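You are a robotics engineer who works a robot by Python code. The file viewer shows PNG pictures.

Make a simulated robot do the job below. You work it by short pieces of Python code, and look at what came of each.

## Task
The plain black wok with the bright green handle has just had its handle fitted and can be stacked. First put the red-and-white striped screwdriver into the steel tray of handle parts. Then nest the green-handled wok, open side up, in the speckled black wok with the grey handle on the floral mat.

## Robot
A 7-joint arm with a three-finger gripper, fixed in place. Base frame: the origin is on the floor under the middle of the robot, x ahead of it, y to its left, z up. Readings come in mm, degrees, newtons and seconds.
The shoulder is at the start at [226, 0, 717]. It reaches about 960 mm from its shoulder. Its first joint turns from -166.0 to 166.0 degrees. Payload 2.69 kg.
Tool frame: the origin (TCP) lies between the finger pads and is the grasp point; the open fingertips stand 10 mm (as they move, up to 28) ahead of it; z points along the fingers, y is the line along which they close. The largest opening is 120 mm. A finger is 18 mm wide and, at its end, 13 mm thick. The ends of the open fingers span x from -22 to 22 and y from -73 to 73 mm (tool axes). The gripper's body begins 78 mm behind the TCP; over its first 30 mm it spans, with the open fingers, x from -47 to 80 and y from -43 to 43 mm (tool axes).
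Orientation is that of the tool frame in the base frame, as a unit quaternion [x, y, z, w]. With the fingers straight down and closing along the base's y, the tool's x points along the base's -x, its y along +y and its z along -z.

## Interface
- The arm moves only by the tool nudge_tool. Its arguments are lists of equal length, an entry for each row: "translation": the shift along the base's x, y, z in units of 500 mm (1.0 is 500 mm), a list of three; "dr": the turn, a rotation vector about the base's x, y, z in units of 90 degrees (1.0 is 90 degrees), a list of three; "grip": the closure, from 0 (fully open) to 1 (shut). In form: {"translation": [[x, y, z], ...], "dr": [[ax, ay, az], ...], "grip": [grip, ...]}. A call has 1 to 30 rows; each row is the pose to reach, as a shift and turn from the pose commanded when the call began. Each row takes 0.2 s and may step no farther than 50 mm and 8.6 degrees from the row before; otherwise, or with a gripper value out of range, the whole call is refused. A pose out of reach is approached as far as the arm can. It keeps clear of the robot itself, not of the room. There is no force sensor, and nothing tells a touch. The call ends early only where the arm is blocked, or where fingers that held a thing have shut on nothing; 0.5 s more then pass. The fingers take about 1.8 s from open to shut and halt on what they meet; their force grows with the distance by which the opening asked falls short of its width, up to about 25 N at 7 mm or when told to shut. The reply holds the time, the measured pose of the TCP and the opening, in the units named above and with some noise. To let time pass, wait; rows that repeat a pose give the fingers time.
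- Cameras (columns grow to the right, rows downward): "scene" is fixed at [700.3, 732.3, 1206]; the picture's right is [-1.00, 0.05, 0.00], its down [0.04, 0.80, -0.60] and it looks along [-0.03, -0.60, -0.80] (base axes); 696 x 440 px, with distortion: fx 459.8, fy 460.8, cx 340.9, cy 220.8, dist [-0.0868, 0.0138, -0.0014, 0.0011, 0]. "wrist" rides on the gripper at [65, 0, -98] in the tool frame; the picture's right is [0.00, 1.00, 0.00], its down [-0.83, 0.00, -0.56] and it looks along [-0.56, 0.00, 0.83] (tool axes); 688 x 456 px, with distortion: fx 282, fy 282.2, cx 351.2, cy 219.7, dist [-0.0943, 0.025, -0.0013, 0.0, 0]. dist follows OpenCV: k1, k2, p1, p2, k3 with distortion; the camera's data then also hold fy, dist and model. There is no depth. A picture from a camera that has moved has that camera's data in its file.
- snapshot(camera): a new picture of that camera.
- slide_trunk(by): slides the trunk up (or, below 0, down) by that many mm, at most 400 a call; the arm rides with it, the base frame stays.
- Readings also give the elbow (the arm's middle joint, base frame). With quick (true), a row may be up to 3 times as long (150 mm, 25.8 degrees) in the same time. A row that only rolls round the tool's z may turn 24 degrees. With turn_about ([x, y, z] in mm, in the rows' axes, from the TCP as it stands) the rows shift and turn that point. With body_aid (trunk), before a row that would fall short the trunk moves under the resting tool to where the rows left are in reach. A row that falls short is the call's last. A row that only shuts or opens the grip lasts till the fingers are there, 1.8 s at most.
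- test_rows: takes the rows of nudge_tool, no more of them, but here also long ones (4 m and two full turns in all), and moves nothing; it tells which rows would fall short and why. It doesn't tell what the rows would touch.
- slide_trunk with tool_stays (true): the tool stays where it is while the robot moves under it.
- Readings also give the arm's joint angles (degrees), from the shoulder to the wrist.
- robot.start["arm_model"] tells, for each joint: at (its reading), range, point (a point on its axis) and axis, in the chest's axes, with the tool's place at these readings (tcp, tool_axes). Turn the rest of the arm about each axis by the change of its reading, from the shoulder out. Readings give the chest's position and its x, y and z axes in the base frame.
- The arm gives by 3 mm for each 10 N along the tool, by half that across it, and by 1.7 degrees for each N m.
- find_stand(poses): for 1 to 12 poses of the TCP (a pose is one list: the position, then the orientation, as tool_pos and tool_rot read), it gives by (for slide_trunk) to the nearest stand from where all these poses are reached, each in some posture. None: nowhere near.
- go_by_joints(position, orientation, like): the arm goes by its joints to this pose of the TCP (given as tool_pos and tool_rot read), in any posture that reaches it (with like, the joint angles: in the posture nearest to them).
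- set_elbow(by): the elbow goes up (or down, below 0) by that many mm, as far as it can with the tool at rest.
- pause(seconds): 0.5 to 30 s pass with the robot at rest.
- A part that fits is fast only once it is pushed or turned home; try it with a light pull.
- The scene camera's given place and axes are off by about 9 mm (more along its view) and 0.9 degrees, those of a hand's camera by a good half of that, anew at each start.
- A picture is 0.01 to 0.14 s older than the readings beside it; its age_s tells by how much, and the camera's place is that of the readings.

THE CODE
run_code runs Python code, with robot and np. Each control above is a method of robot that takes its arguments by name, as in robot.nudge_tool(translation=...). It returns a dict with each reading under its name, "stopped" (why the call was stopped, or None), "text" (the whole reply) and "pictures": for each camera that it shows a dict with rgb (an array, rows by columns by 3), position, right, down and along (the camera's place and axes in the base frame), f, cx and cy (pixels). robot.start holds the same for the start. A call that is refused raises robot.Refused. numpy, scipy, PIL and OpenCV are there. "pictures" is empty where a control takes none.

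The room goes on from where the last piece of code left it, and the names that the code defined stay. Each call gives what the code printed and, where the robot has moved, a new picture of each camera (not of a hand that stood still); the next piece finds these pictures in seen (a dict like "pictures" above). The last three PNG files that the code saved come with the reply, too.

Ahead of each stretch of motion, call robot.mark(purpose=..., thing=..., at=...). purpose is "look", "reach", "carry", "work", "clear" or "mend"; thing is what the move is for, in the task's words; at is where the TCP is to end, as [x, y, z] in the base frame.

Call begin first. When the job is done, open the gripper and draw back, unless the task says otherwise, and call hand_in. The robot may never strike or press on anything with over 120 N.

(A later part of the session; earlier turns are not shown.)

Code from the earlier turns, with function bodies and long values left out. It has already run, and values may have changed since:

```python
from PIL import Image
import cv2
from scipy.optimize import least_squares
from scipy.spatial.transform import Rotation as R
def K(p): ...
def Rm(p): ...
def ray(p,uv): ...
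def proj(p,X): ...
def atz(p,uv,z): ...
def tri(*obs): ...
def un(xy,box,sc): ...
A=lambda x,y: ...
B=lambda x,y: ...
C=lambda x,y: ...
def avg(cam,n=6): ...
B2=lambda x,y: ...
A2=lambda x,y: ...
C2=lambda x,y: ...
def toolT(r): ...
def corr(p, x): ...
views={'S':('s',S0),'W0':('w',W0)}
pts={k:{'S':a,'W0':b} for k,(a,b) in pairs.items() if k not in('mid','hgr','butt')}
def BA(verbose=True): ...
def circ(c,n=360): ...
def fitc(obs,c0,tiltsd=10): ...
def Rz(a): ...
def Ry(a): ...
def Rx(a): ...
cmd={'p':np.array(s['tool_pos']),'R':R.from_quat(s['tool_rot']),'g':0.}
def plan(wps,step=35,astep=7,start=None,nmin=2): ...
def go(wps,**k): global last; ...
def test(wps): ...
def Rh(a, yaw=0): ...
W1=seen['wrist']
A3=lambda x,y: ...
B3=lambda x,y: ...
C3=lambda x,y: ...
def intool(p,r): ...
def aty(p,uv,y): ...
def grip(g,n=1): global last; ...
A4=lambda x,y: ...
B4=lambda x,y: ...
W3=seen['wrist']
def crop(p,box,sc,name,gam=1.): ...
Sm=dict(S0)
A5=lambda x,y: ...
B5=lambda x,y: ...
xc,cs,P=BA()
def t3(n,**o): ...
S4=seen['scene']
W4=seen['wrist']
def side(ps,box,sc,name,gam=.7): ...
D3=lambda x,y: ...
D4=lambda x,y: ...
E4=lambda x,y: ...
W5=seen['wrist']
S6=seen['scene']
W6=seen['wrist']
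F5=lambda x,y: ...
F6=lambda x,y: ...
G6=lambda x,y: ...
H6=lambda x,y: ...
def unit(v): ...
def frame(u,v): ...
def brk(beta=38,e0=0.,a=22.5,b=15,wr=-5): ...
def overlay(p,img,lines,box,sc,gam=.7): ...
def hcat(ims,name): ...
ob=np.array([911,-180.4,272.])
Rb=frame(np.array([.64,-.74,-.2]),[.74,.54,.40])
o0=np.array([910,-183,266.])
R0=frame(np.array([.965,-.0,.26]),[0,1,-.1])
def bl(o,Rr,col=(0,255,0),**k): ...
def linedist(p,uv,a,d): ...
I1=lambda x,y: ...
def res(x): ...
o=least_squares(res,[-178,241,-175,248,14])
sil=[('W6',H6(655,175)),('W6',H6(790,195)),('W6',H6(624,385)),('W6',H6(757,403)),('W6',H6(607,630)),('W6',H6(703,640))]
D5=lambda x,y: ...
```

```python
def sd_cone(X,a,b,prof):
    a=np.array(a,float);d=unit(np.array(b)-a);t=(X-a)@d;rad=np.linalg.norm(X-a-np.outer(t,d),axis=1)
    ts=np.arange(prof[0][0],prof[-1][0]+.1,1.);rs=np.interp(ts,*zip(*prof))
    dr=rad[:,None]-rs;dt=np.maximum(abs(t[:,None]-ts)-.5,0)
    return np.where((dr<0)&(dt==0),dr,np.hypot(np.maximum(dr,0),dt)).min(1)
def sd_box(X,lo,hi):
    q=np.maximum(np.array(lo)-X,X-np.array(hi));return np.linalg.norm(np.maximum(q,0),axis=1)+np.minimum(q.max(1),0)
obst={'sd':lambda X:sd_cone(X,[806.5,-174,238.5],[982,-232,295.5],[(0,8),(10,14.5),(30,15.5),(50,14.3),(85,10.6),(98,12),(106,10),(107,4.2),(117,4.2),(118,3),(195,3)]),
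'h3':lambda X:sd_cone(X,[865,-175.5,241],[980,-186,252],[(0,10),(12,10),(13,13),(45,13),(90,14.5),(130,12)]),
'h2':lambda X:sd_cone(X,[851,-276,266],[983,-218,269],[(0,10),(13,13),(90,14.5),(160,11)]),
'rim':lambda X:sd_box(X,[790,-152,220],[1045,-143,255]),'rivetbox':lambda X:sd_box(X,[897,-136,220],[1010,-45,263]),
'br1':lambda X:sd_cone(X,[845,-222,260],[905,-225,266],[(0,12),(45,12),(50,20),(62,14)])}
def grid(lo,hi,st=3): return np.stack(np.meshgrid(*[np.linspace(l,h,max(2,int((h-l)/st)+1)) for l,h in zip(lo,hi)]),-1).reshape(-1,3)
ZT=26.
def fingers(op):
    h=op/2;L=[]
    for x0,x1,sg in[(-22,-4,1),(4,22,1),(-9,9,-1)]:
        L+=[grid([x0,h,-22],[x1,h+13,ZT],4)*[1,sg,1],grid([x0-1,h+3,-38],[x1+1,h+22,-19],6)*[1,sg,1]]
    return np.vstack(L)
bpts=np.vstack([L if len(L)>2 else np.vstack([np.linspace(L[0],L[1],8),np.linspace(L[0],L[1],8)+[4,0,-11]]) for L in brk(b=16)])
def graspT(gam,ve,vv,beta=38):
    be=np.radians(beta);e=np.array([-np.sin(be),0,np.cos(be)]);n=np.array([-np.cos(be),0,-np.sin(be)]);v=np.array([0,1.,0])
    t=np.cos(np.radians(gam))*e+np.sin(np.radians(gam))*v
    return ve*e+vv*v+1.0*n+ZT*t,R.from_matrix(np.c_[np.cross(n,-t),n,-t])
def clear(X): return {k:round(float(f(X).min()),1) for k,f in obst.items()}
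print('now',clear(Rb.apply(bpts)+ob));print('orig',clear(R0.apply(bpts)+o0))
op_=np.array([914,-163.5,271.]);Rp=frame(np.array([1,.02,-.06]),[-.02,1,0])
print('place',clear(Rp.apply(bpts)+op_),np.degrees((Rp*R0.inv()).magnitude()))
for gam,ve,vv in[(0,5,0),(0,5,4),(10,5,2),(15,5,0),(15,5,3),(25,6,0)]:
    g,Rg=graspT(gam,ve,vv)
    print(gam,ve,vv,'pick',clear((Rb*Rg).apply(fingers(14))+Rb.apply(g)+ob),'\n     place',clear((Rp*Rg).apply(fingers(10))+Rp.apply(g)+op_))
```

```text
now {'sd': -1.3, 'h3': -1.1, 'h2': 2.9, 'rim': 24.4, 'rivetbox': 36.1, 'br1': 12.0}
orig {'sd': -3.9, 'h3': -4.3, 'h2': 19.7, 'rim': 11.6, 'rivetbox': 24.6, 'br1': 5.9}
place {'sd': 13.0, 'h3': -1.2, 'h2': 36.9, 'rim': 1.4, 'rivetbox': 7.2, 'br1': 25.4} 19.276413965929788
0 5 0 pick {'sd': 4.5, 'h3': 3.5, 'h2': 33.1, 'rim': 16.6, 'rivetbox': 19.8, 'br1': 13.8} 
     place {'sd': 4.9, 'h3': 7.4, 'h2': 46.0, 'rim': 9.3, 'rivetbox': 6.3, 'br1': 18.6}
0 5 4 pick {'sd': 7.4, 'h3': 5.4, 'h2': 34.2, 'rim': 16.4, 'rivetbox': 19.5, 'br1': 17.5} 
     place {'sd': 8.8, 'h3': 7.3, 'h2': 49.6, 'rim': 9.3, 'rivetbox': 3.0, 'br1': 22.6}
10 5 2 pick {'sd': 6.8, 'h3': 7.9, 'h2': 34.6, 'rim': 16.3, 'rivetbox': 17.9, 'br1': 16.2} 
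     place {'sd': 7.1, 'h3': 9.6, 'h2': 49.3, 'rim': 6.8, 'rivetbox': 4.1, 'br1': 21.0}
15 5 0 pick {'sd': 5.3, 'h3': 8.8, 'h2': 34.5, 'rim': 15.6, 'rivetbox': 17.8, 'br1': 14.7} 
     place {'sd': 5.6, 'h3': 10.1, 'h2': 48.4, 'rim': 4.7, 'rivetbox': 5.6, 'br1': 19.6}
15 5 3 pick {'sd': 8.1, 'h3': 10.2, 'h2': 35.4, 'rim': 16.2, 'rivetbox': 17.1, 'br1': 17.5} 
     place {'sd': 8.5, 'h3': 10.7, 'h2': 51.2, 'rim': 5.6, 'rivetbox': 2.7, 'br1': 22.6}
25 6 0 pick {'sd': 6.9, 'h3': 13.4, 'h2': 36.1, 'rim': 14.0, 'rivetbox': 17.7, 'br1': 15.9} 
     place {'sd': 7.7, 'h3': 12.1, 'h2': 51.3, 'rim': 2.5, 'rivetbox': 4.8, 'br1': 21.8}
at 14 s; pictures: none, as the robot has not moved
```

```python
g,Rg=graspT(8,4,1.5)
pg=Rb.apply(g)+ob;Rgw=Rb*Rg;zt=Rgw.apply([0,0,1])
pp=Rp.apply(g)+op_;Rpw=Rp*Rg
print(pg.round(1),Rgw.as_matrix().T.round(2),pp.round(1),Rpw.as_matrix().T.round(2))
test([(pg-30*zt,Rgw,.87),(pg,Rgw,.87),(pg+[0,8,12],Rgw,1),(pp+[0,0,15],Rpw,1),(pp,Rpw,1),(pp-60*Rpw.apply([0,0,1]),Rpw,1)])
def poses(rows,st=None):
    st=st or cmd
    return [(st['p']+np.array(t)*500,R.from_rotvec(np.array(d)*90,degrees=True)*st['R'],g) for t,d,g in zip(rows['translation'],rows['dr'],rows['grip'])]
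wp=[(pg-55*zt+[-15,0,3],Rz(-6)*Rgw,.8),(pg-28*zt,Rgw,.87)]
for p_,R_,g_ in poses(plan(wp,step=25,astep=6)[0]): print(p_.round(),clear(R_.apply(fingers(120*(1-g_)+10))+p_))
```

```text
[ 898.2 -172.8  298.3] [[-0.81 -0.52 -0.28]
 [-0.39  0.83 -0.39]
 [ 0.44 -0.21 -0.87]] [ 896.2 -158.7  294.9] [[-0.06 -0.99  0.11]
 [-0.82 -0.02 -0.57]
 [ 0.56 -0.13 -0.82]]
every row is in reach
[ 835. -183.  372.] {'sd': 83.7, 'h3': 96.4, 'h2': 80.1, 'rim': 87.9, 'rivetbox': 90.6, 'br1': 75.5}
[ 835. -178.  372.] {'sd': 82.5, 'h3': 96.7, 'h2': 83.3, 'rim': 85.9, 'rivetbox': 89.8, 'br1': 76.2}
[ 837. -172.  370.] {'sd': 80.8, 'h3': 96.1, 'h2': 86.8, 'rim': 82.3, 'rivetbox': 87.9, 'br1': 76.5}
[ 839. -168.  368.] {'sd': 79.0, 'h3': 94.1, 'h2': 89.0, 'rim': 77.8, 'rivetbox': 84.9, 'br1': 76.1}
[ 842. -165.  365.] {'sd': 74.6, 'h3': 90.4, 'h2': 89.6, 'rim': 72.7, 'rivetbox': 80.8, 'br1': 74.3}
[ 847. -163.  361.] {'sd': 68.6, 'h3': 84.6, 'h2': 88.0, 'rim': 67.2, 'rivetbox': 75.7, 'br1': 71.5}
[ 851. -162.  357.] {'sd': 61.8, 'h3': 77.2, 'h2': 85.2, 'rim': 61.5, 'rivetbox': 69.7, 'br1': 67.6}
[ 857. -161.  351.] {'sd': 54.5, 'h3': 68.6, 'h2': 81.4, 'rim': 55.6, 'rivetbox': 62.8, 'br1': 62.0}
[ 867. -163.  341.] {'sd': 43.6, 'h3': 55.5, 'h2': 71.3, 'rim': 46.3, 'rivetbox': 51.2, 'br1': 49.8}
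[ 880. -165.  329.] {'sd': 30.9, 'h3': 39.8, 'h2': 57.7, 'rim': 35.5, 'rivetbox': 37.3, 'br1': 36.1}
[ 886. -167.  323.] {'sd': 24.9, 'h3': 31.7, 'h2': 50.8, 'rim': 30.4, 'rivetbox': 31.2, 'br1': 30.6}
at 14 s; pictures: scene, wrist
```

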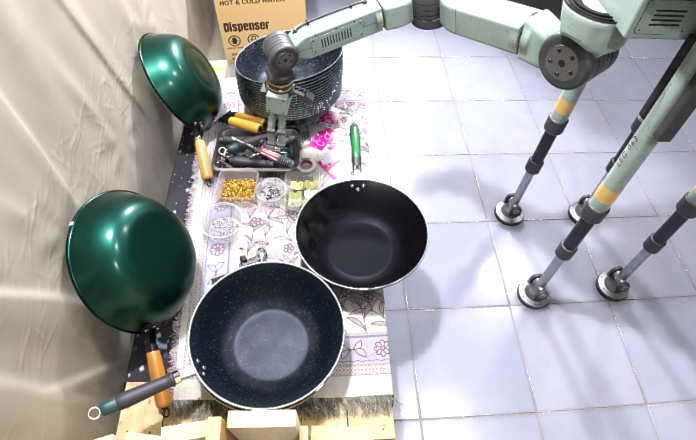

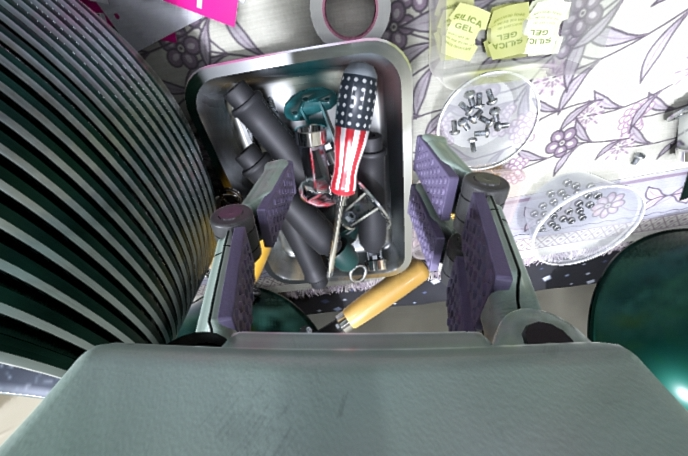

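```python
robot.mark(purpose='mend',thing='loose chrome bracket in the steel tray of handle parts',at=pg.round().tolist())
r8=go([(pg-60*zt+[-15,-3,5],Rz(-6)*Rgw,.68),(pg-36*zt,Rgw,.75)],step=25,astep=6.5)
S7=None
```

```text
10 rows; None 
clock: 16.0
tool_pos: [882.4, -164.6, 329.5]
tool_rot: [-0.245, 0.936, -0.162, 0.192]
opening: 31.5
joint angles: [51.4, 84.0, -110.5, 81.2, 57.4, -55.9, 16.2]
elbow: [474.0, -257.0, 666.7]
joints allow a turn about the tool's z of: [200.0, -200.0]
trunk travel left (down, up): [-294.0, 319.0]
chest position: [126.6, 0.6, 717.1]
chest axes: [[1.0, 0.0, -0.0001], [0.0, 1.0, 0.0], [0.0001, 0.0, 1.0]]
at 16 s; pictures: scene, wrist
```

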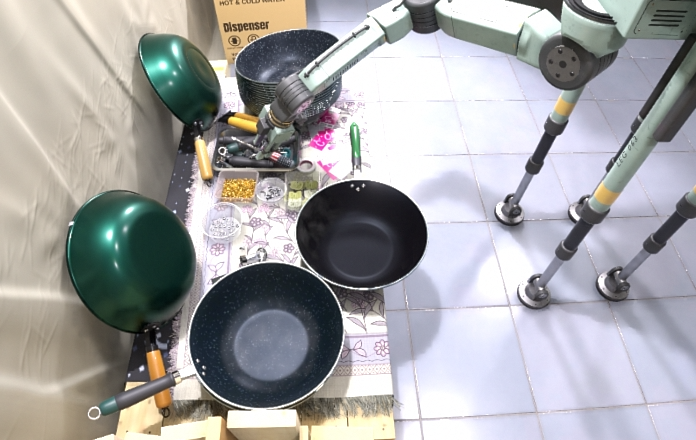

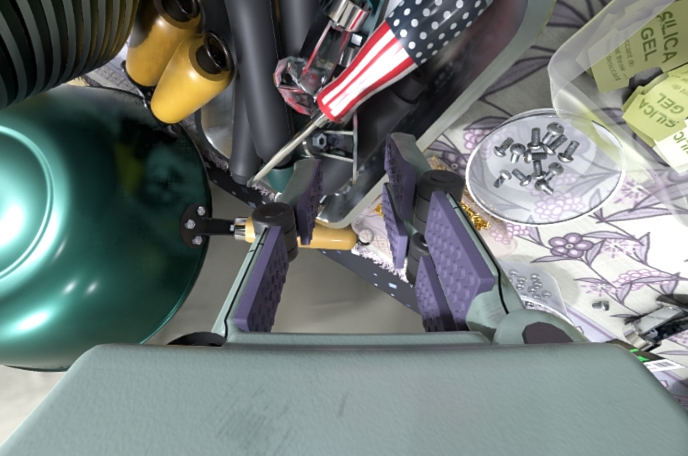

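```python
S7=seen['scene'];W7=seen['wrist'];cs['W7']=corr(W7,xc[6:12])
hcat([overlay(cs['W7'],W7['rgb'],[],(270,70,410,250),6),overlay(cs['W7'],W7['rgb'],bl(ob,Rb),(270,70,410,250),6)],'a.png')
```

```text
at 16 s; pictures: a.png
```

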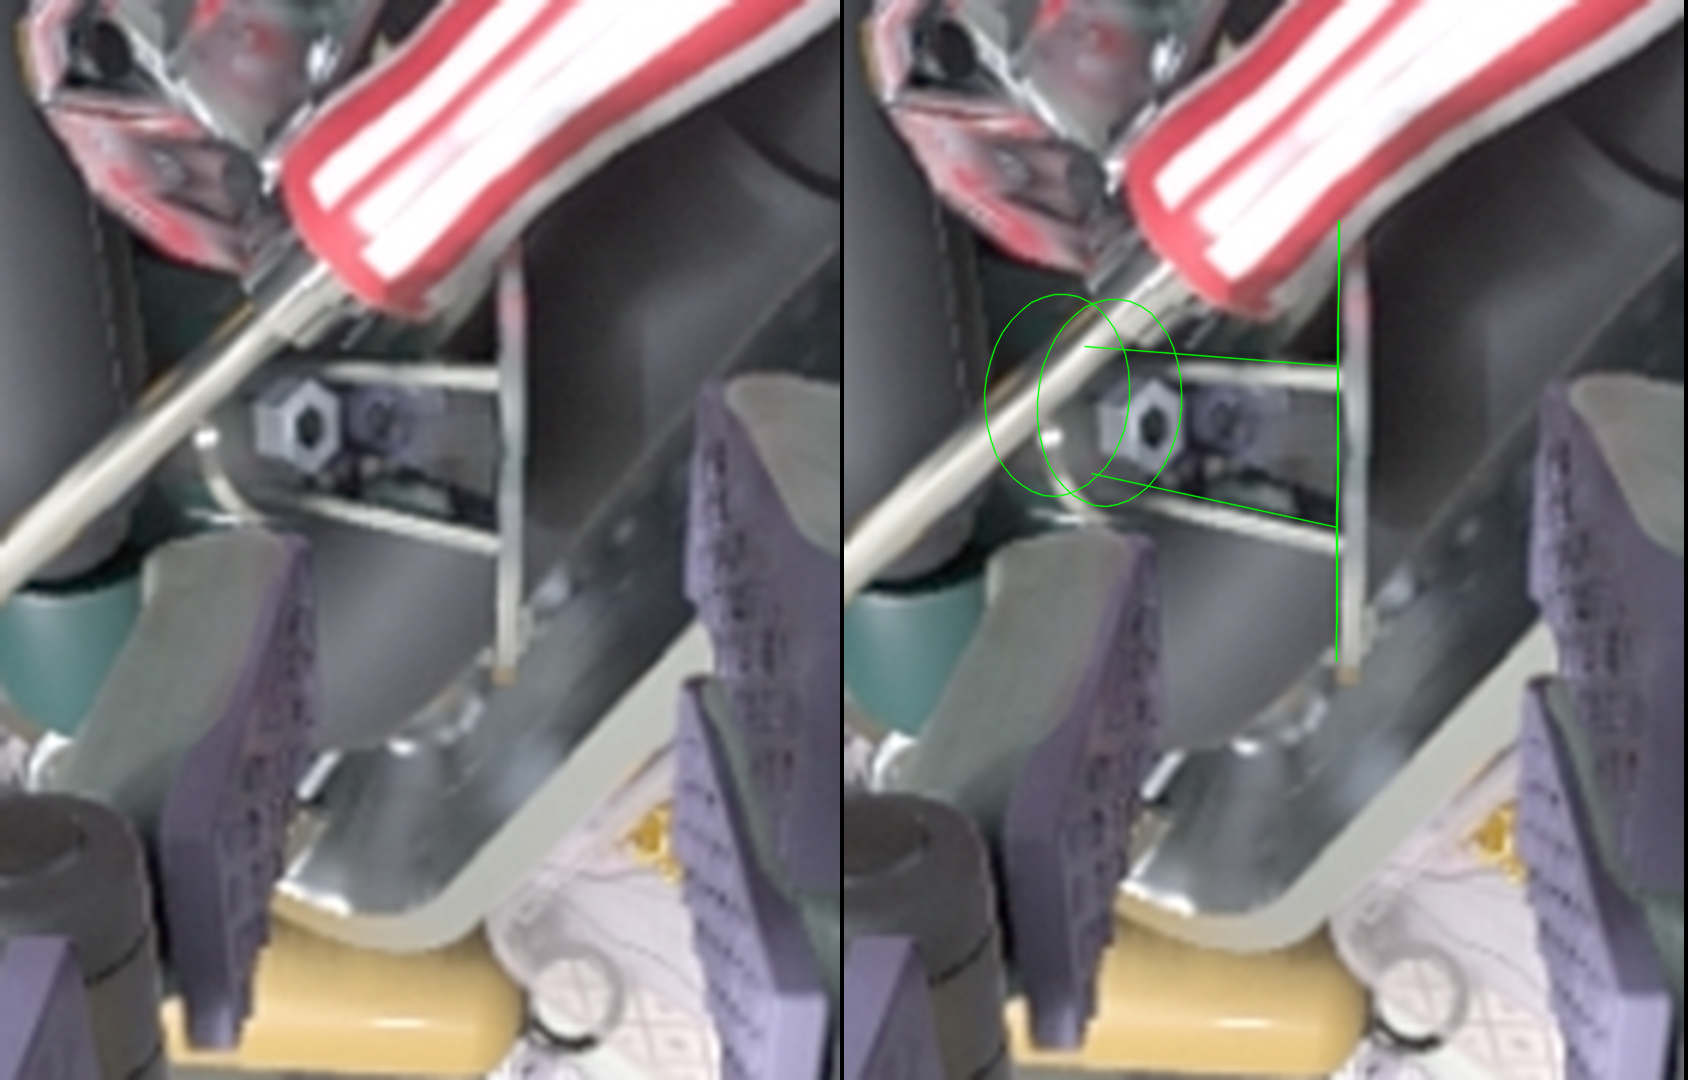

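```python
F7=lambda x,y:un((x,y),(270,70),6)
for k,p in [('W4',W4),('W5',W5),('W6',W6),('W7',W7)]: views[k]=('w',p)
pts.pop('fl3');pts['cup'].pop('W0');pts['cup']['W6']=(587,224)
pts['wa']=dict(W5=F5(535,355),W6=F6(648,425),W7=F7(499,380))
pts['wb']=dict(W5=F5(672,515),W6=F6(748,545),W7=F7(498,547))
pts['nut']=dict(W5=F5(370,540),W6=F6(533,602),W7=F7(310,427))
pts['pb']=dict(W5=F5(797,650),W7=F7(505,683))
pts['ring']['W6']=F6(586,1068)
pts['ferr2']=dict(S=G6(1215,228),W6=F6(470,425),W7=F7(350,262))
pts['triv']=dict(W3=D3(272,178),W4=D4(903,163))
xc,cs,P=BA()
print(ob,(P['wa']+P['wb'])/2,unit(P['wb']-P['wa']),np.linalg.norm(P['wb']-P['wa']))
Wt=intool(cs['W7'],r8);print(Wt['position'])
print(aty(Wt,[F7(698,388),F7(686,595),F7(683,682),F7(678,815)],15.75).round(1),aty(Wt,[F7(310,540),F7(322,700)],-15.75).round(1))
t8,R8=toolT(r8);print(R8.inv().apply(np.array([P['wa'],P['wb'],P['pb']])-t8))
```

```text
[ -2.03   2.99  -5.31  -0.76  -0.4   -0.98  -0.82   6.4   -5.1   -0.11  -0.35   0.06 490.79 175.16   0.11 302.84] 
 [1.83 1.84 1.6  0.1  0.09 0.08 0.4  0.43 0.74 0.09 0.06 0.06 0.95 1.22 0.08 0.51] 38.57148854747231
tip [732.2 121.  237.4] [1.3 0.7 1.6]
ferrule [646.2 105.2 242.2] [0.9 0.6 1.6]
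riv1 [645.6 -37.6 300.5] [1.3 1.5 2.1]
riv2 [616.1 -38.  299.7] [1.2 1.9 2.6]
riv3 [630.8 -33.3 291. ] [1.3 1.6 2.4]
hend [ 630.3 -252.6  325.5] [1.4 3.9 3.2]
sriv1 [975.5 421.8 313.9] [1.6 1.1 2.1]
sriv2 [962.7 433.3 306.5] [1.6 1.  2.1]
sriv3 [960.9 447.7 313.2] [1.6 1.  2. ]
flower [594.1 369.2 221.7] [0.7 0.9 1. ]
fl2 [994.2  97.8 222.3] [2.1 1.8 2.9]
ring [1009.5 -205.9  270. ] [1.8 0.6 1.6]
h1 [ 803.4 -269.   255.8] [0.6 0.6 1.1]
h2 [ 849.1 -274.7  267.2] [0.7 0.7 1.2]
tape [ 770.  -177.1  236.2] [0.5 0.5 1. ]
cup [979.6  37.7 263.3] [1.1 1.1 1.2]
wa [ 902.8 -183.7  269.8] [2.1 0.4 2.4]
wb [ 915.6 -174.4  276.6] [2.1 0.4 2.1]
nut [ 932.5 -200.8  261.2] [2.5 0.6 2.5]
pb [ 924.3 -165.6  284.3] [4.9 0.5 4. ]
ferr2 [ 899.7 -202.3  271.2] [1.5 0.6 1.9]
triv [ 823.1 -218.   240.9] [1.1 0.9 3.6]
res ('cup', 'W3') [2.3 1.6]
res ('cup', 'W6') [-2.7 -0.9]
res ('known', 'W0') [-2.1  1.1]
[ 911.  -180.4  272. ] [ 909.18923241 -179.0310528   273.17345259] [0.74318545 0.53957573 0.39564304] 17.208058213413494
[  60.86213185    0.21579438 -106.18427043]
[[ 20.9  15.7  27. ]
 [  3.5  15.8  26.3]
 [ -3.7  15.8  24.4]
 [-15.2  15.8  21.5]] [[  8.  -15.8  27. ]
 [ -7.7 -15.8  28.7]]
[[ 10.24250138  -0.119592    65.13509808]
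 [ -6.81409287  -0.21889857  62.85913711]
 [-20.55402032   0.51638328  58.14254317]]
at 16 s; pictures: none, as the robot has not moved
```

```python
ob=(P['wa']+P['wb'])/2
pg=t8+R8.apply([0,1,33]);print(pg)
r9=go([(pg-18*zt,Rgw,.885),(pg,Rgw,.885)],step=11)
```

```text
[ 896.49496722 -170.6810695   300.2706912 ]
6 rows; None 
clock: 17.6
tool_pos: [895.6, -170.9, 298.3]
tool_rot: [-0.244, 0.937, -0.162, 0.191]
opening: 13.9
joint angles: [48.9, 80.6, -110.9, 74.2, 56.8, -53.0, 13.5]
elbow: [482.7, -245.8, 642.2]
joints allow a turn about the tool's z of: [200.0, -200.0]
trunk travel left (down, up): [-294.0, 319.0]
chest position: [126.6, 0.6, 717.1]
chest axes: [[1.0, 0.0, 0.0], [0.0, 1.0, 0.0], [0.0, 0.0, 1.0]]
at 18 s; pictures: scene, wrist
```

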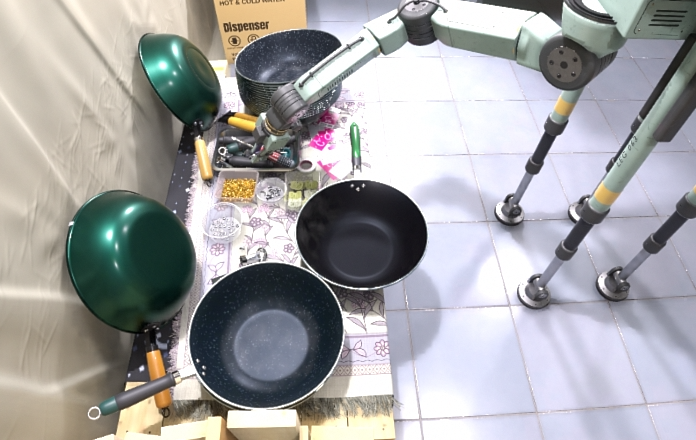

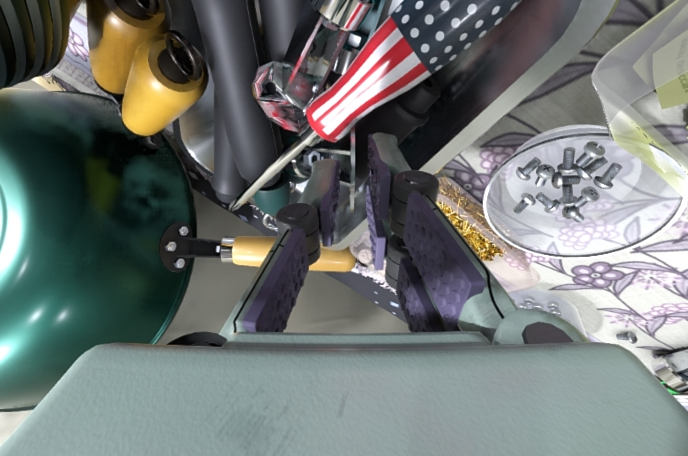

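```python
S8=seen['scene'];W8=seen['wrist'];cs['W8']=corr(W8,xc[6:12])
hcat([overlay(cs['W8'],W8['rgb'],[],(270,90,410,270),6),overlay(cs['W8'],W8['rgb'],bl(ob,Rb),(270,90,410,270),6)],'a.png')
```

```text
at 18 s; pictures: a.png
```

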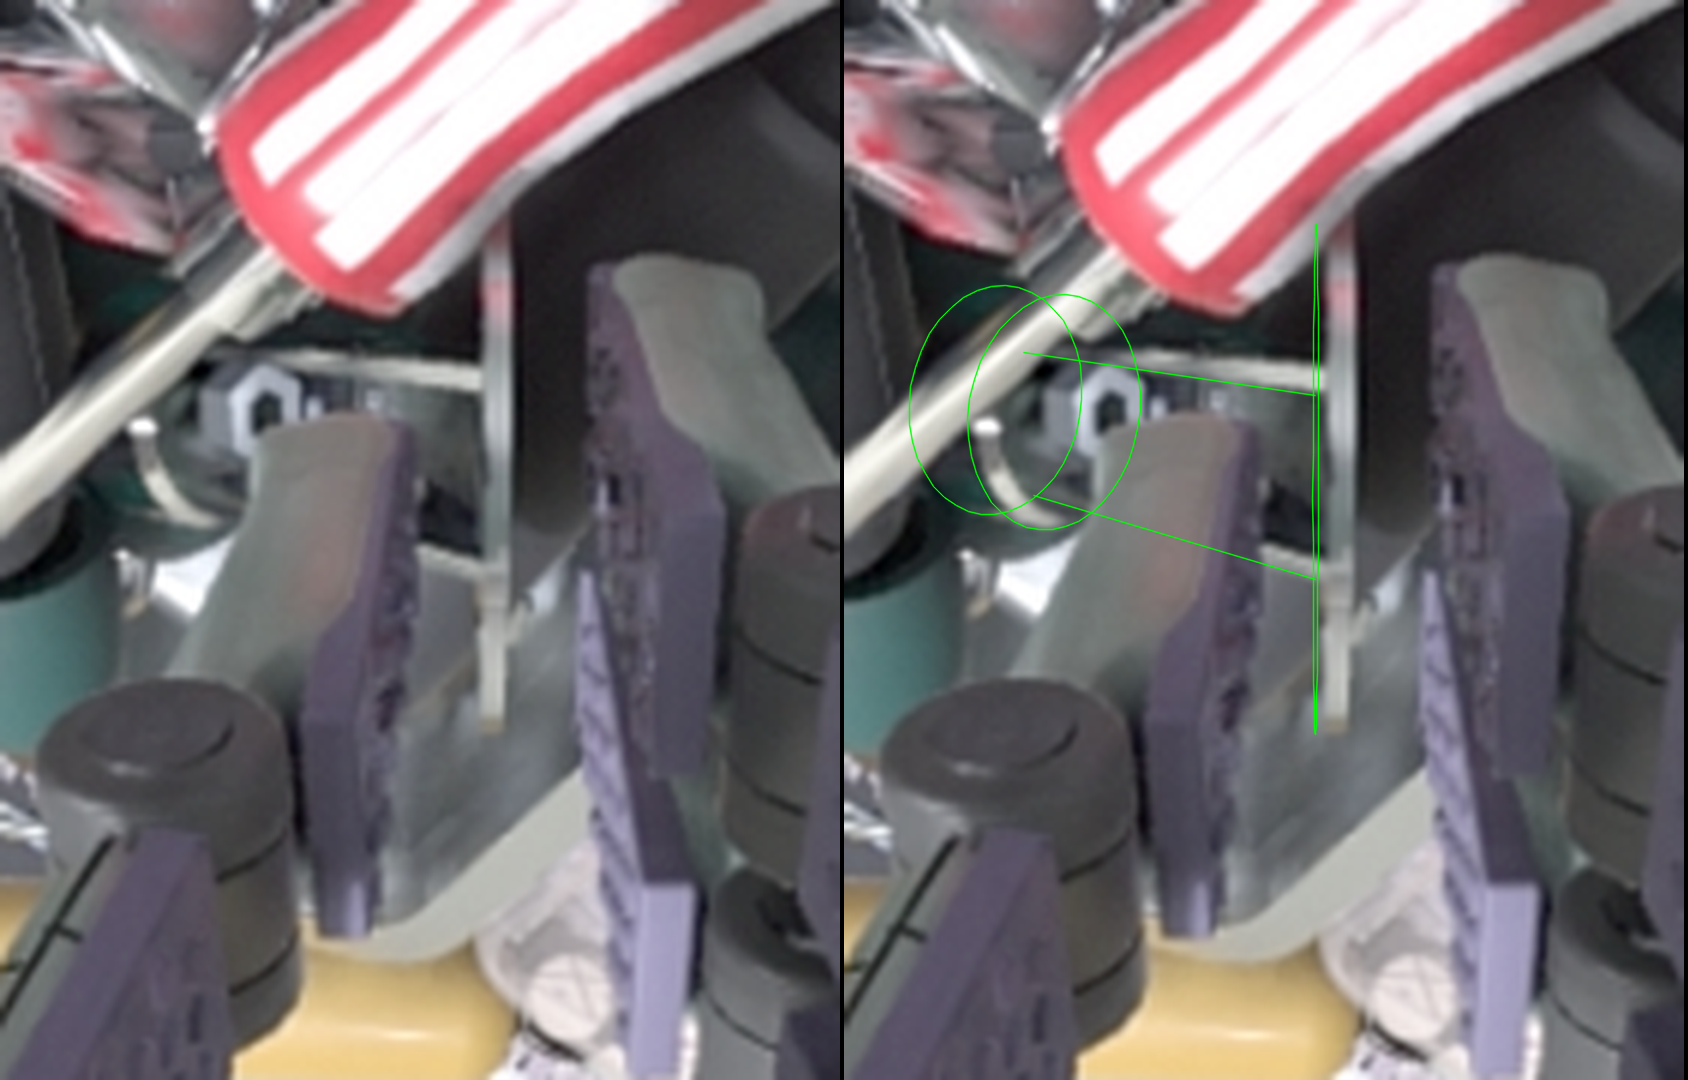

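```python
F8=lambda x,y:un((x,y),(270,90),6)
t9,R9=toolT(r9)
for k,uv in [('wa',F8(482,380)),('wb',F8(480,571)),('nut',F8(264,412)),('pb',F8(491,733)),('ferr2',F8(300,250))]:
    o=[(cs[v],u) for v,u in pts[k].items()]+[(cs['W8'],uv)]
    X,e=tri(*o);X2,e2=tri((cs['W7'],pts[k]['W7']),(cs['W8'],uv));print(k,X,R9.inv().apply(X-t9).round(1),R9.inv().apply(X2-t9).round(1),e)
print(aty(Wt,[F8(586,266),F8(580,572)],7).round(1))
for uv,x in [(F8(586,266),22),(F8(580,572),-4),(F8(412,425),9)]:
    d=ray(Wt,uv);print(Wt['position']+d*(x-Wt['position'][0])/d[0])
```

```text
wa [ 904.6 -183.8  267.2] [ 8.1 -1.9 33.8] [ 4.  -1.8 46.5] [array([-0.3, -0.8]), array([ 0.4, -0. ]), array([ 0.3, -0.4]), array([-1.3,  1.1])]
wb [ 917.4 -174.4  274.4] [-9.1 -2.  31.2] [-13.8  -1.8  41.6] [array([-0.3, -0.7]), array([0.5, 0. ]), array([ 0.2, -0.6]), array([-1.,  1.])]
nut [ 935.3 -201.4  257.9] [ -5.  -24.9  59.1] [-11.7 -27.   78. ] [array([-0.2, -1. ]), array([0.5, 0.1]), array([-0.1, -0.7]), array([-1. ,  1.1])]
pb [ 927.4 -165.2  281.4] [-23.9  -1.1  27.5] [-25.2  -0.8  29.9] [array([ 0.3, -0.8]), array([0.3, 0. ]), array([-1.2,  0.4])]
ferr2 [ 900.3 -202.5  270.3] [ 20.4 -16.9  33.2] [ 17.8 -17.6  41.8] [array([0.1, 0.1]), array([0.8, 0.7]), array([ 0. , -0.9]), array([-1.1, -0.3])]
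[[20.2  7.  29.7]
 [-5.1  7.  25.2]]
[22.          6.69655201 23.64677704]
[-4.          6.88967609 23.01563403]
[ 9.         -7.05995676 23.50487561]
at 18 s; pictures: none, as the robot has not moved
```

```python
pg=pg+5*zt
r10=go([(pg,Rgw,.885)],step=10,nmin=1)
r11=grip(1.)
```

```text
3 rows; None 
clock: 18.6
tool_pos: [898.7, -171.5, 295.1]
tool_rot: [-0.245, 0.936, -0.162, 0.192]
opening: 13.9
joint angles: [48.2, 80.7, -111.9, 73.0, 57.5, -51.9, 13.6]
elbow: [485.5, -240.6, 646.5]
joints allow a turn about the tool's z of: [200.0, -200.0]
trunk travel left (down, up): [-294.0, 319.0]
chest position: [126.6, 0.6, 717.4]
chest axes: [[1.0, 0.0, 0.0], [0.0, 1.0, 0.0], [0.0, 0.0, 1.0]]
None clock: 19.3
tool_pos: [896.8, -171.8, 295.1]
tool_rot: [-0.244, 0.936, -0.163, 0.192]
opening: 2.0
joint angles: [48.3, 80.8, -111.9, 73.4, 57.2, -52.0, 13.9]
elbow: [485.2, -241.8, 646.3]
joints allow a turn about the tool's z of: [200.0, -200.0]
trunk travel left (down, up): [-294.0, 319.0]
chest position: [126.5, 0.6, 717.4]
chest axes: [[1.0, 0.0, 0.0001], [0.0, 1.0, 0.0], [-0.0001, 0.0, 1.0]]
at 20 s; pictures: scene, wrist
```

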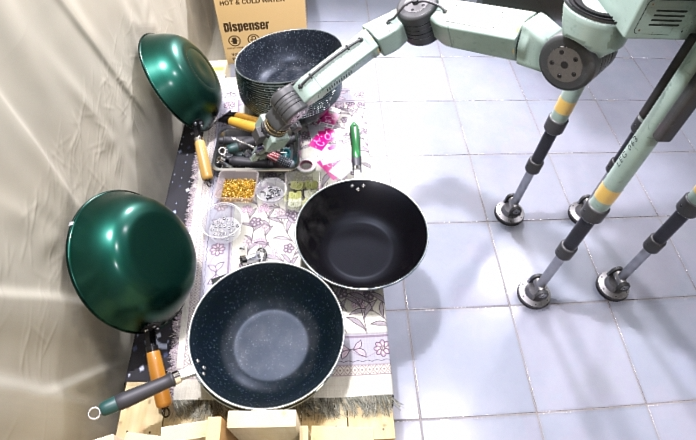

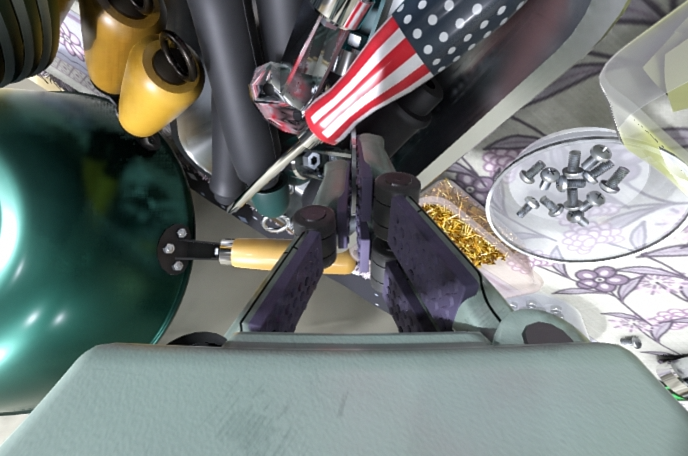

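```python
S9=seen['scene'];W9=seen['wrist'];cs['W9']=corr(W9,xc[6:12])
ob=np.array([911,-179.1,270.8])
hcat([overlay(cs['W9'],W9['rgb'],[],(270,90,410,270),6),overlay(cs['W9'],W9['rgb'],bl(ob,Rb),(270,90,410,270),6)],'a.png')
```

```text
at 20 s; pictures: a.png
```

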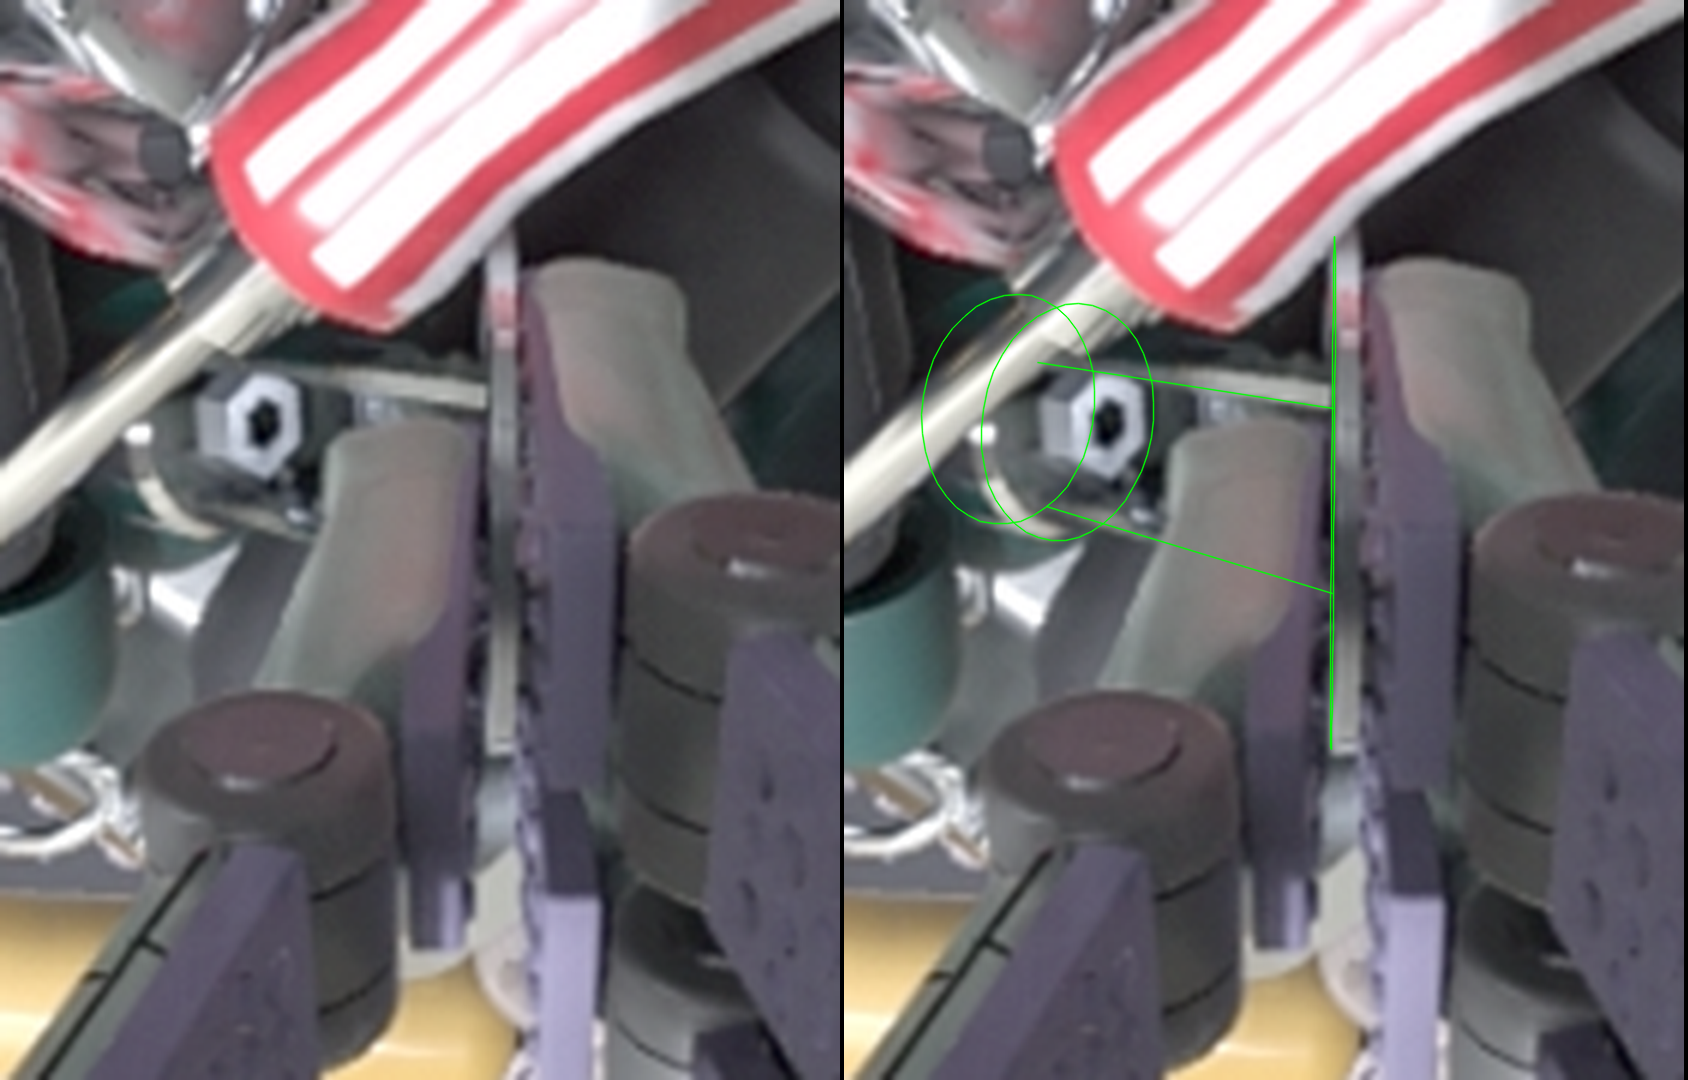

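```python
t11,R11=toolT(r11)
gl=Rb.inv().apply(t11-ob)
sh=np.array([-1.5,1,.8])
def sl(a,b,f): return R.from_rotvec((b*a.inv()).as_rotvec()*f)*a
def tp(o,Rr,gr=1): return (Rr.apply(gl)+o,Rr*Rg,gr)
Rp=frame(np.array([1,.0,-.03]),[0,1,-.03]);op_=np.array([914,-162.5,272.])
wp=[tp(ob+[4,10,6],Rb),tp(ob+[6,19,16],sl(Rb,Rp,.25)),tp(op_+[1,1,17],sl(Rb,Rp,.8)),tp(op_+[0,0,10],Rp)]
rows,_=plan(wp,step=10,astep=6.5)
for p_,R_,g_ in poses(rows):
    Rr=R_*Rg.inv();o=p_-Rr.apply(gl)
    print(o.round(),clear(Rr.apply(bpts)+o-sh),min(clear(R_.apply(fingers(2))+p_-sh).values()))
print(robot.test_rows(**rows)['text'])
```

```text
[ 914. -176.  273.] {'sd': 3.0, 'h3': -2.4, 'h2': 4.6, 'rim': 21.4, 'rivetbox': 33.0, 'br1': 15.7} 5.2
[ 915. -171.  276.] {'sd': 8.2, 'h3': -4.7, 'h2': 9.0, 'rim': 18.6, 'rivetbox': 29.3, 'br1': 21.1} 10.0
[ 916. -165.  281.] {'sd': 12.6, 'h3': -4.8, 'h2': 14.1, 'rim': 18.8, 'rivetbox': 25.5, 'br1': 25.7} 15.6
[ 917. -161.  285.] {'sd': 16.5, 'h3': -1.8, 'h2': 18.7, 'rim': 20.2, 'rivetbox': 23.5, 'br1': 29.4} 19.9
[ 917. -160.  287.] {'sd': 17.8, 'h3': 0.3, 'h2': 20.9, 'rim': 21.0, 'rivetbox': 23.1, 'br1': 30.3} 20.6
[ 917. -160.  288.] {'sd': 17.9, 'h3': 1.7, 'h2': 22.4, 'rim': 21.3, 'rivetbox': 22.8, 'br1': 30.1} 20.1
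[ 917. -160.  288.] {'sd': 17.9, 'h3': 3.3, 'h2': 24.1, 'rim': 21.6, 'rivetbox': 22.3, 'br1': 29.9} 19.4
[ 916. -161.  288.] {'sd': 17.9, 'h3': 5.0, 'h2': 26.2, 'rim': 21.9, 'rivetbox': 21.8, 'br1': 29.9} 18.2
[ 916. -161.  289.] {'sd': 18.1, 'h3': 6.7, 'h2': 28.5, 'rim': 21.0, 'rivetbox': 21.2, 'br1': 30.0} 16.5
[ 915. -161.  289.] {'sd': 18.8, 'h3': 8.4, 'h2': 31.1, 'rim': 19.9, 'rivetbox': 20.7, 'br1': 30.4} 14.8
[ 915. -162.  287.] {'sd': 18.6, 'h3': 8.2, 'h2': 33.3, 'rim': 16.7, 'rivetbox': 18.2, 'br1': 30.1} 12.2
[ 914. -162.  284.] {'sd': 17.7, 'h3': 6.7, 'h2': 34.6, 'rim': 13.1, 'rivetbox': 15.2, 'br1': 29.2} 9.6
[ 914. -162.  282.] {'sd': 17.3, 'h3': 5.9, 'h2': 35.4, 'rim': 11.0, 'rivetbox': 13.9, 'br1': 28.8} 8.4
every row is in reach
at 20 s; pictures: scene, wrist
```

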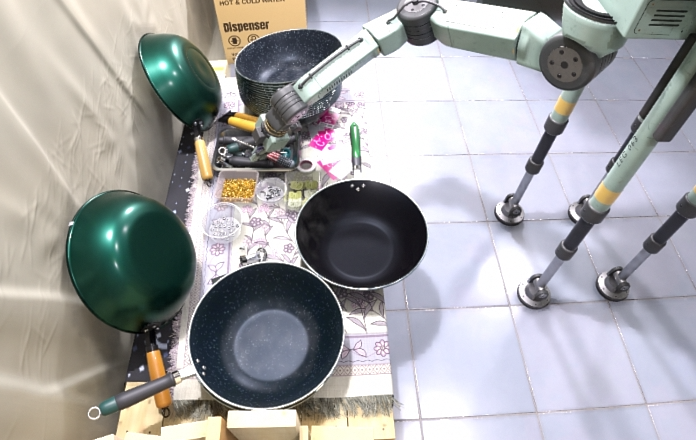

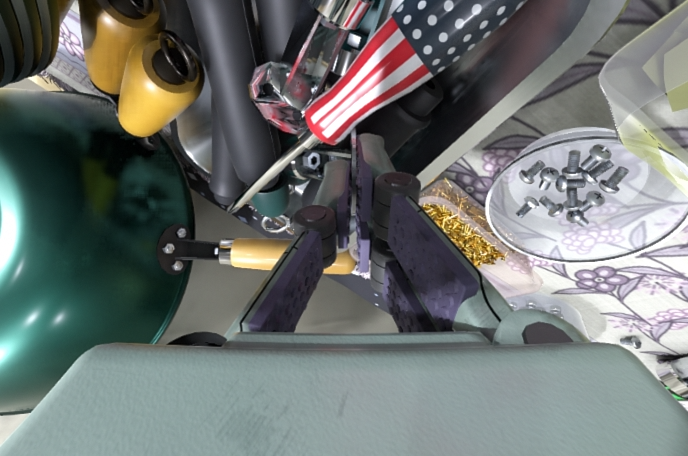

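```python
wp=[tp(ob+[3,4,9],Rb),tp(ob+[4,13,19],sl(Rb,Rp,.15)),tp(op_+[1,0,18],sl(Rb,Rp,.8)),tp(op_+[0,0,10],Rp)]
rows,_=plan(wp,step=9,astep=6.5)
for p_,R_,g_ in poses(rows):
    Rr=R_*Rg.inv();o=p_-Rr.apply(gl)
    print(o.round(),clear(Rr.apply(bpts)+o-sh),min(clear(R_.apply(fingers(2))+p_-sh).values()))
```

```text
[ 913. -178.  274.] {'sd': 0.8, 'h3': -0.7, 'h2': 2.6, 'rim': 23.8, 'rivetbox': 35.4, 'br1': 13.5} 3.2
[ 914. -176.  279.] {'sd': 3.2, 'h3': 1.3, 'h2': 4.6, 'rim': 24.5, 'rivetbox': 35.2, 'br1': 16.3} 6.9
[ 915. -169.  287.] {'sd': 6.7, 'h3': 2.6, 'h2': 11.6, 'rim': 26.2, 'rivetbox': 31.7, 'br1': 22.7} 14.8
[ 915. -166.  290.] {'sd': 11.9, 'h3': 4.2, 'h2': 15.7, 'rim': 26.6, 'rivetbox': 30.0, 'br1': 25.9} 18.1
[ 916. -165.  290.] {'sd': 14.3, 'h3': 4.3, 'h2': 17.4, 'rim': 26.2, 'rivetbox': 29.1, 'br1': 26.0} 17.8
[ 916. -165.  290.] {'sd': 14.8, 'h3': 4.7, 'h2': 19.4, 'rim': 25.8, 'rivetbox': 27.9, 'br1': 26.5} 17.9
[ 916. -164.  290.] {'sd': 15.5, 'h3': 5.4, 'h2': 21.7, 'rim': 25.2, 'rivetbox': 26.4, 'br1': 27.2} 17.5
[ 916. -164.  290.] {'sd': 16.3, 'h3': 6.4, 'h2': 24.3, 'rim': 24.6, 'rivetbox': 25.0, 'br1': 28.0} 16.7
[ 915. -163.  290.] {'sd': 17.4, 'h3': 7.6, 'h2': 27.3, 'rim': 23.4, 'rivetbox': 23.6, 'br1': 28.9} 15.6
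[ 915. -163.  290.] {'sd': 18.7, 'h3': 9.0, 'h2': 30.4, 'rim': 21.3, 'rivetbox': 22.1, 'br1': 30.0} 14.5
[ 915. -162.  287.] {'sd': 18.6, 'h3': 8.4, 'h2': 33.0, 'rim': 17.3, 'rivetbox': 18.9, 'br1': 30.0} 12.1
[ 914. -162.  284.] {'sd': 17.7, 'h3': 6.7, 'h2': 34.5, 'rim': 13.2, 'rivetbox': 15.4, 'br1': 29.2} 9.6
[ 914. -162.  282.] {'sd': 17.3, 'h3': 5.9, 'h2': 35.4, 'rim': 11.0, 'rivetbox': 13.9, 'br1': 28.8} 8.4
at 20 s; pictures: none, as the robot has not moved
```

```python
robot.mark(purpose='mend',thing='loose chrome bracket in the steel tray of handle parts',at=tp(op_,Rp)[0].round().tolist())
r12=go(wp,step=9,astep=6.5)
```

```text
13 rows; None 
clock: 23.4
tool_pos: [894.8, -159.6, 303.0]
tool_rot: [-0.659, 0.68, -0.277, 0.163]
opening: 2.0
joint angles: [48.8, 89.3, -124.7, 82.4, 47.3, -38.3, -22.1]
elbow: [485.6, -251.1, 690.8]
joints allow a turn about the tool's z of: [260.0, -170.0]
trunk travel left (down, up): [-294.0, 319.0]
chest position: [126.2, 1.4, 716.8]
chest axes: [[1.0, 0.0, -0.0001], [0.0, 1.0, 0.0], [0.0001, 0.0, 1.0]]
at 23 s; pictures: scene, wrist
```

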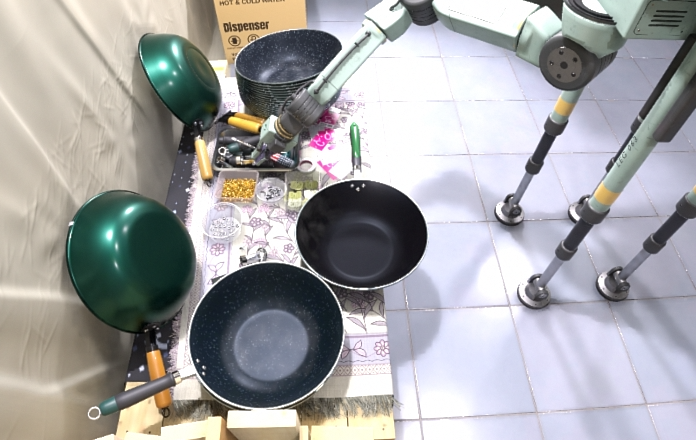

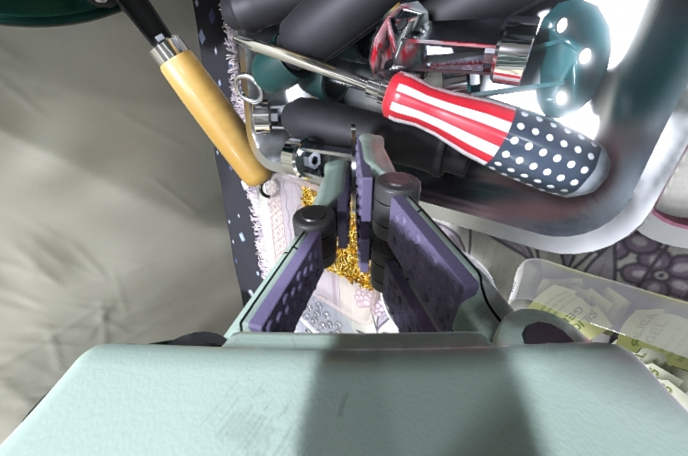

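```python
S10=seen['scene'];W10=seen['wrist'];cs['W10']=corr(W10,xc[6:12])
t12,R12=toolT(r12);Rr=R12*Rg.inv();o=t12-Rr.apply(gl);print(o)
ex=[(np.array([[865,-175.5,241],[980,-186,252]])+sh,(255,255,0)),(np.linspace([830,-149,254],[1000,-153.5,254],8)+sh,(255,0,0))]
hcat([overlay(cs['W10'],W10['rgb'],[],(250,70,410,270),5),overlay(cs['W10'],W10['rgb'],bl(o,Rr)+ex,(250,70,410,270),5)],'a.png')
hcat([overlay(cs['S'],S10['rgb'],[],(215,125,305,180),9),overlay(cs['S'],S10['rgb'],bl(o,Rr)+ex,(215,125,305,180),9)],'b.png')
```

```text
[ 913.52491708 -163.37215223  281.07813083]
at 23 s; pictures: a.png, b.png
```

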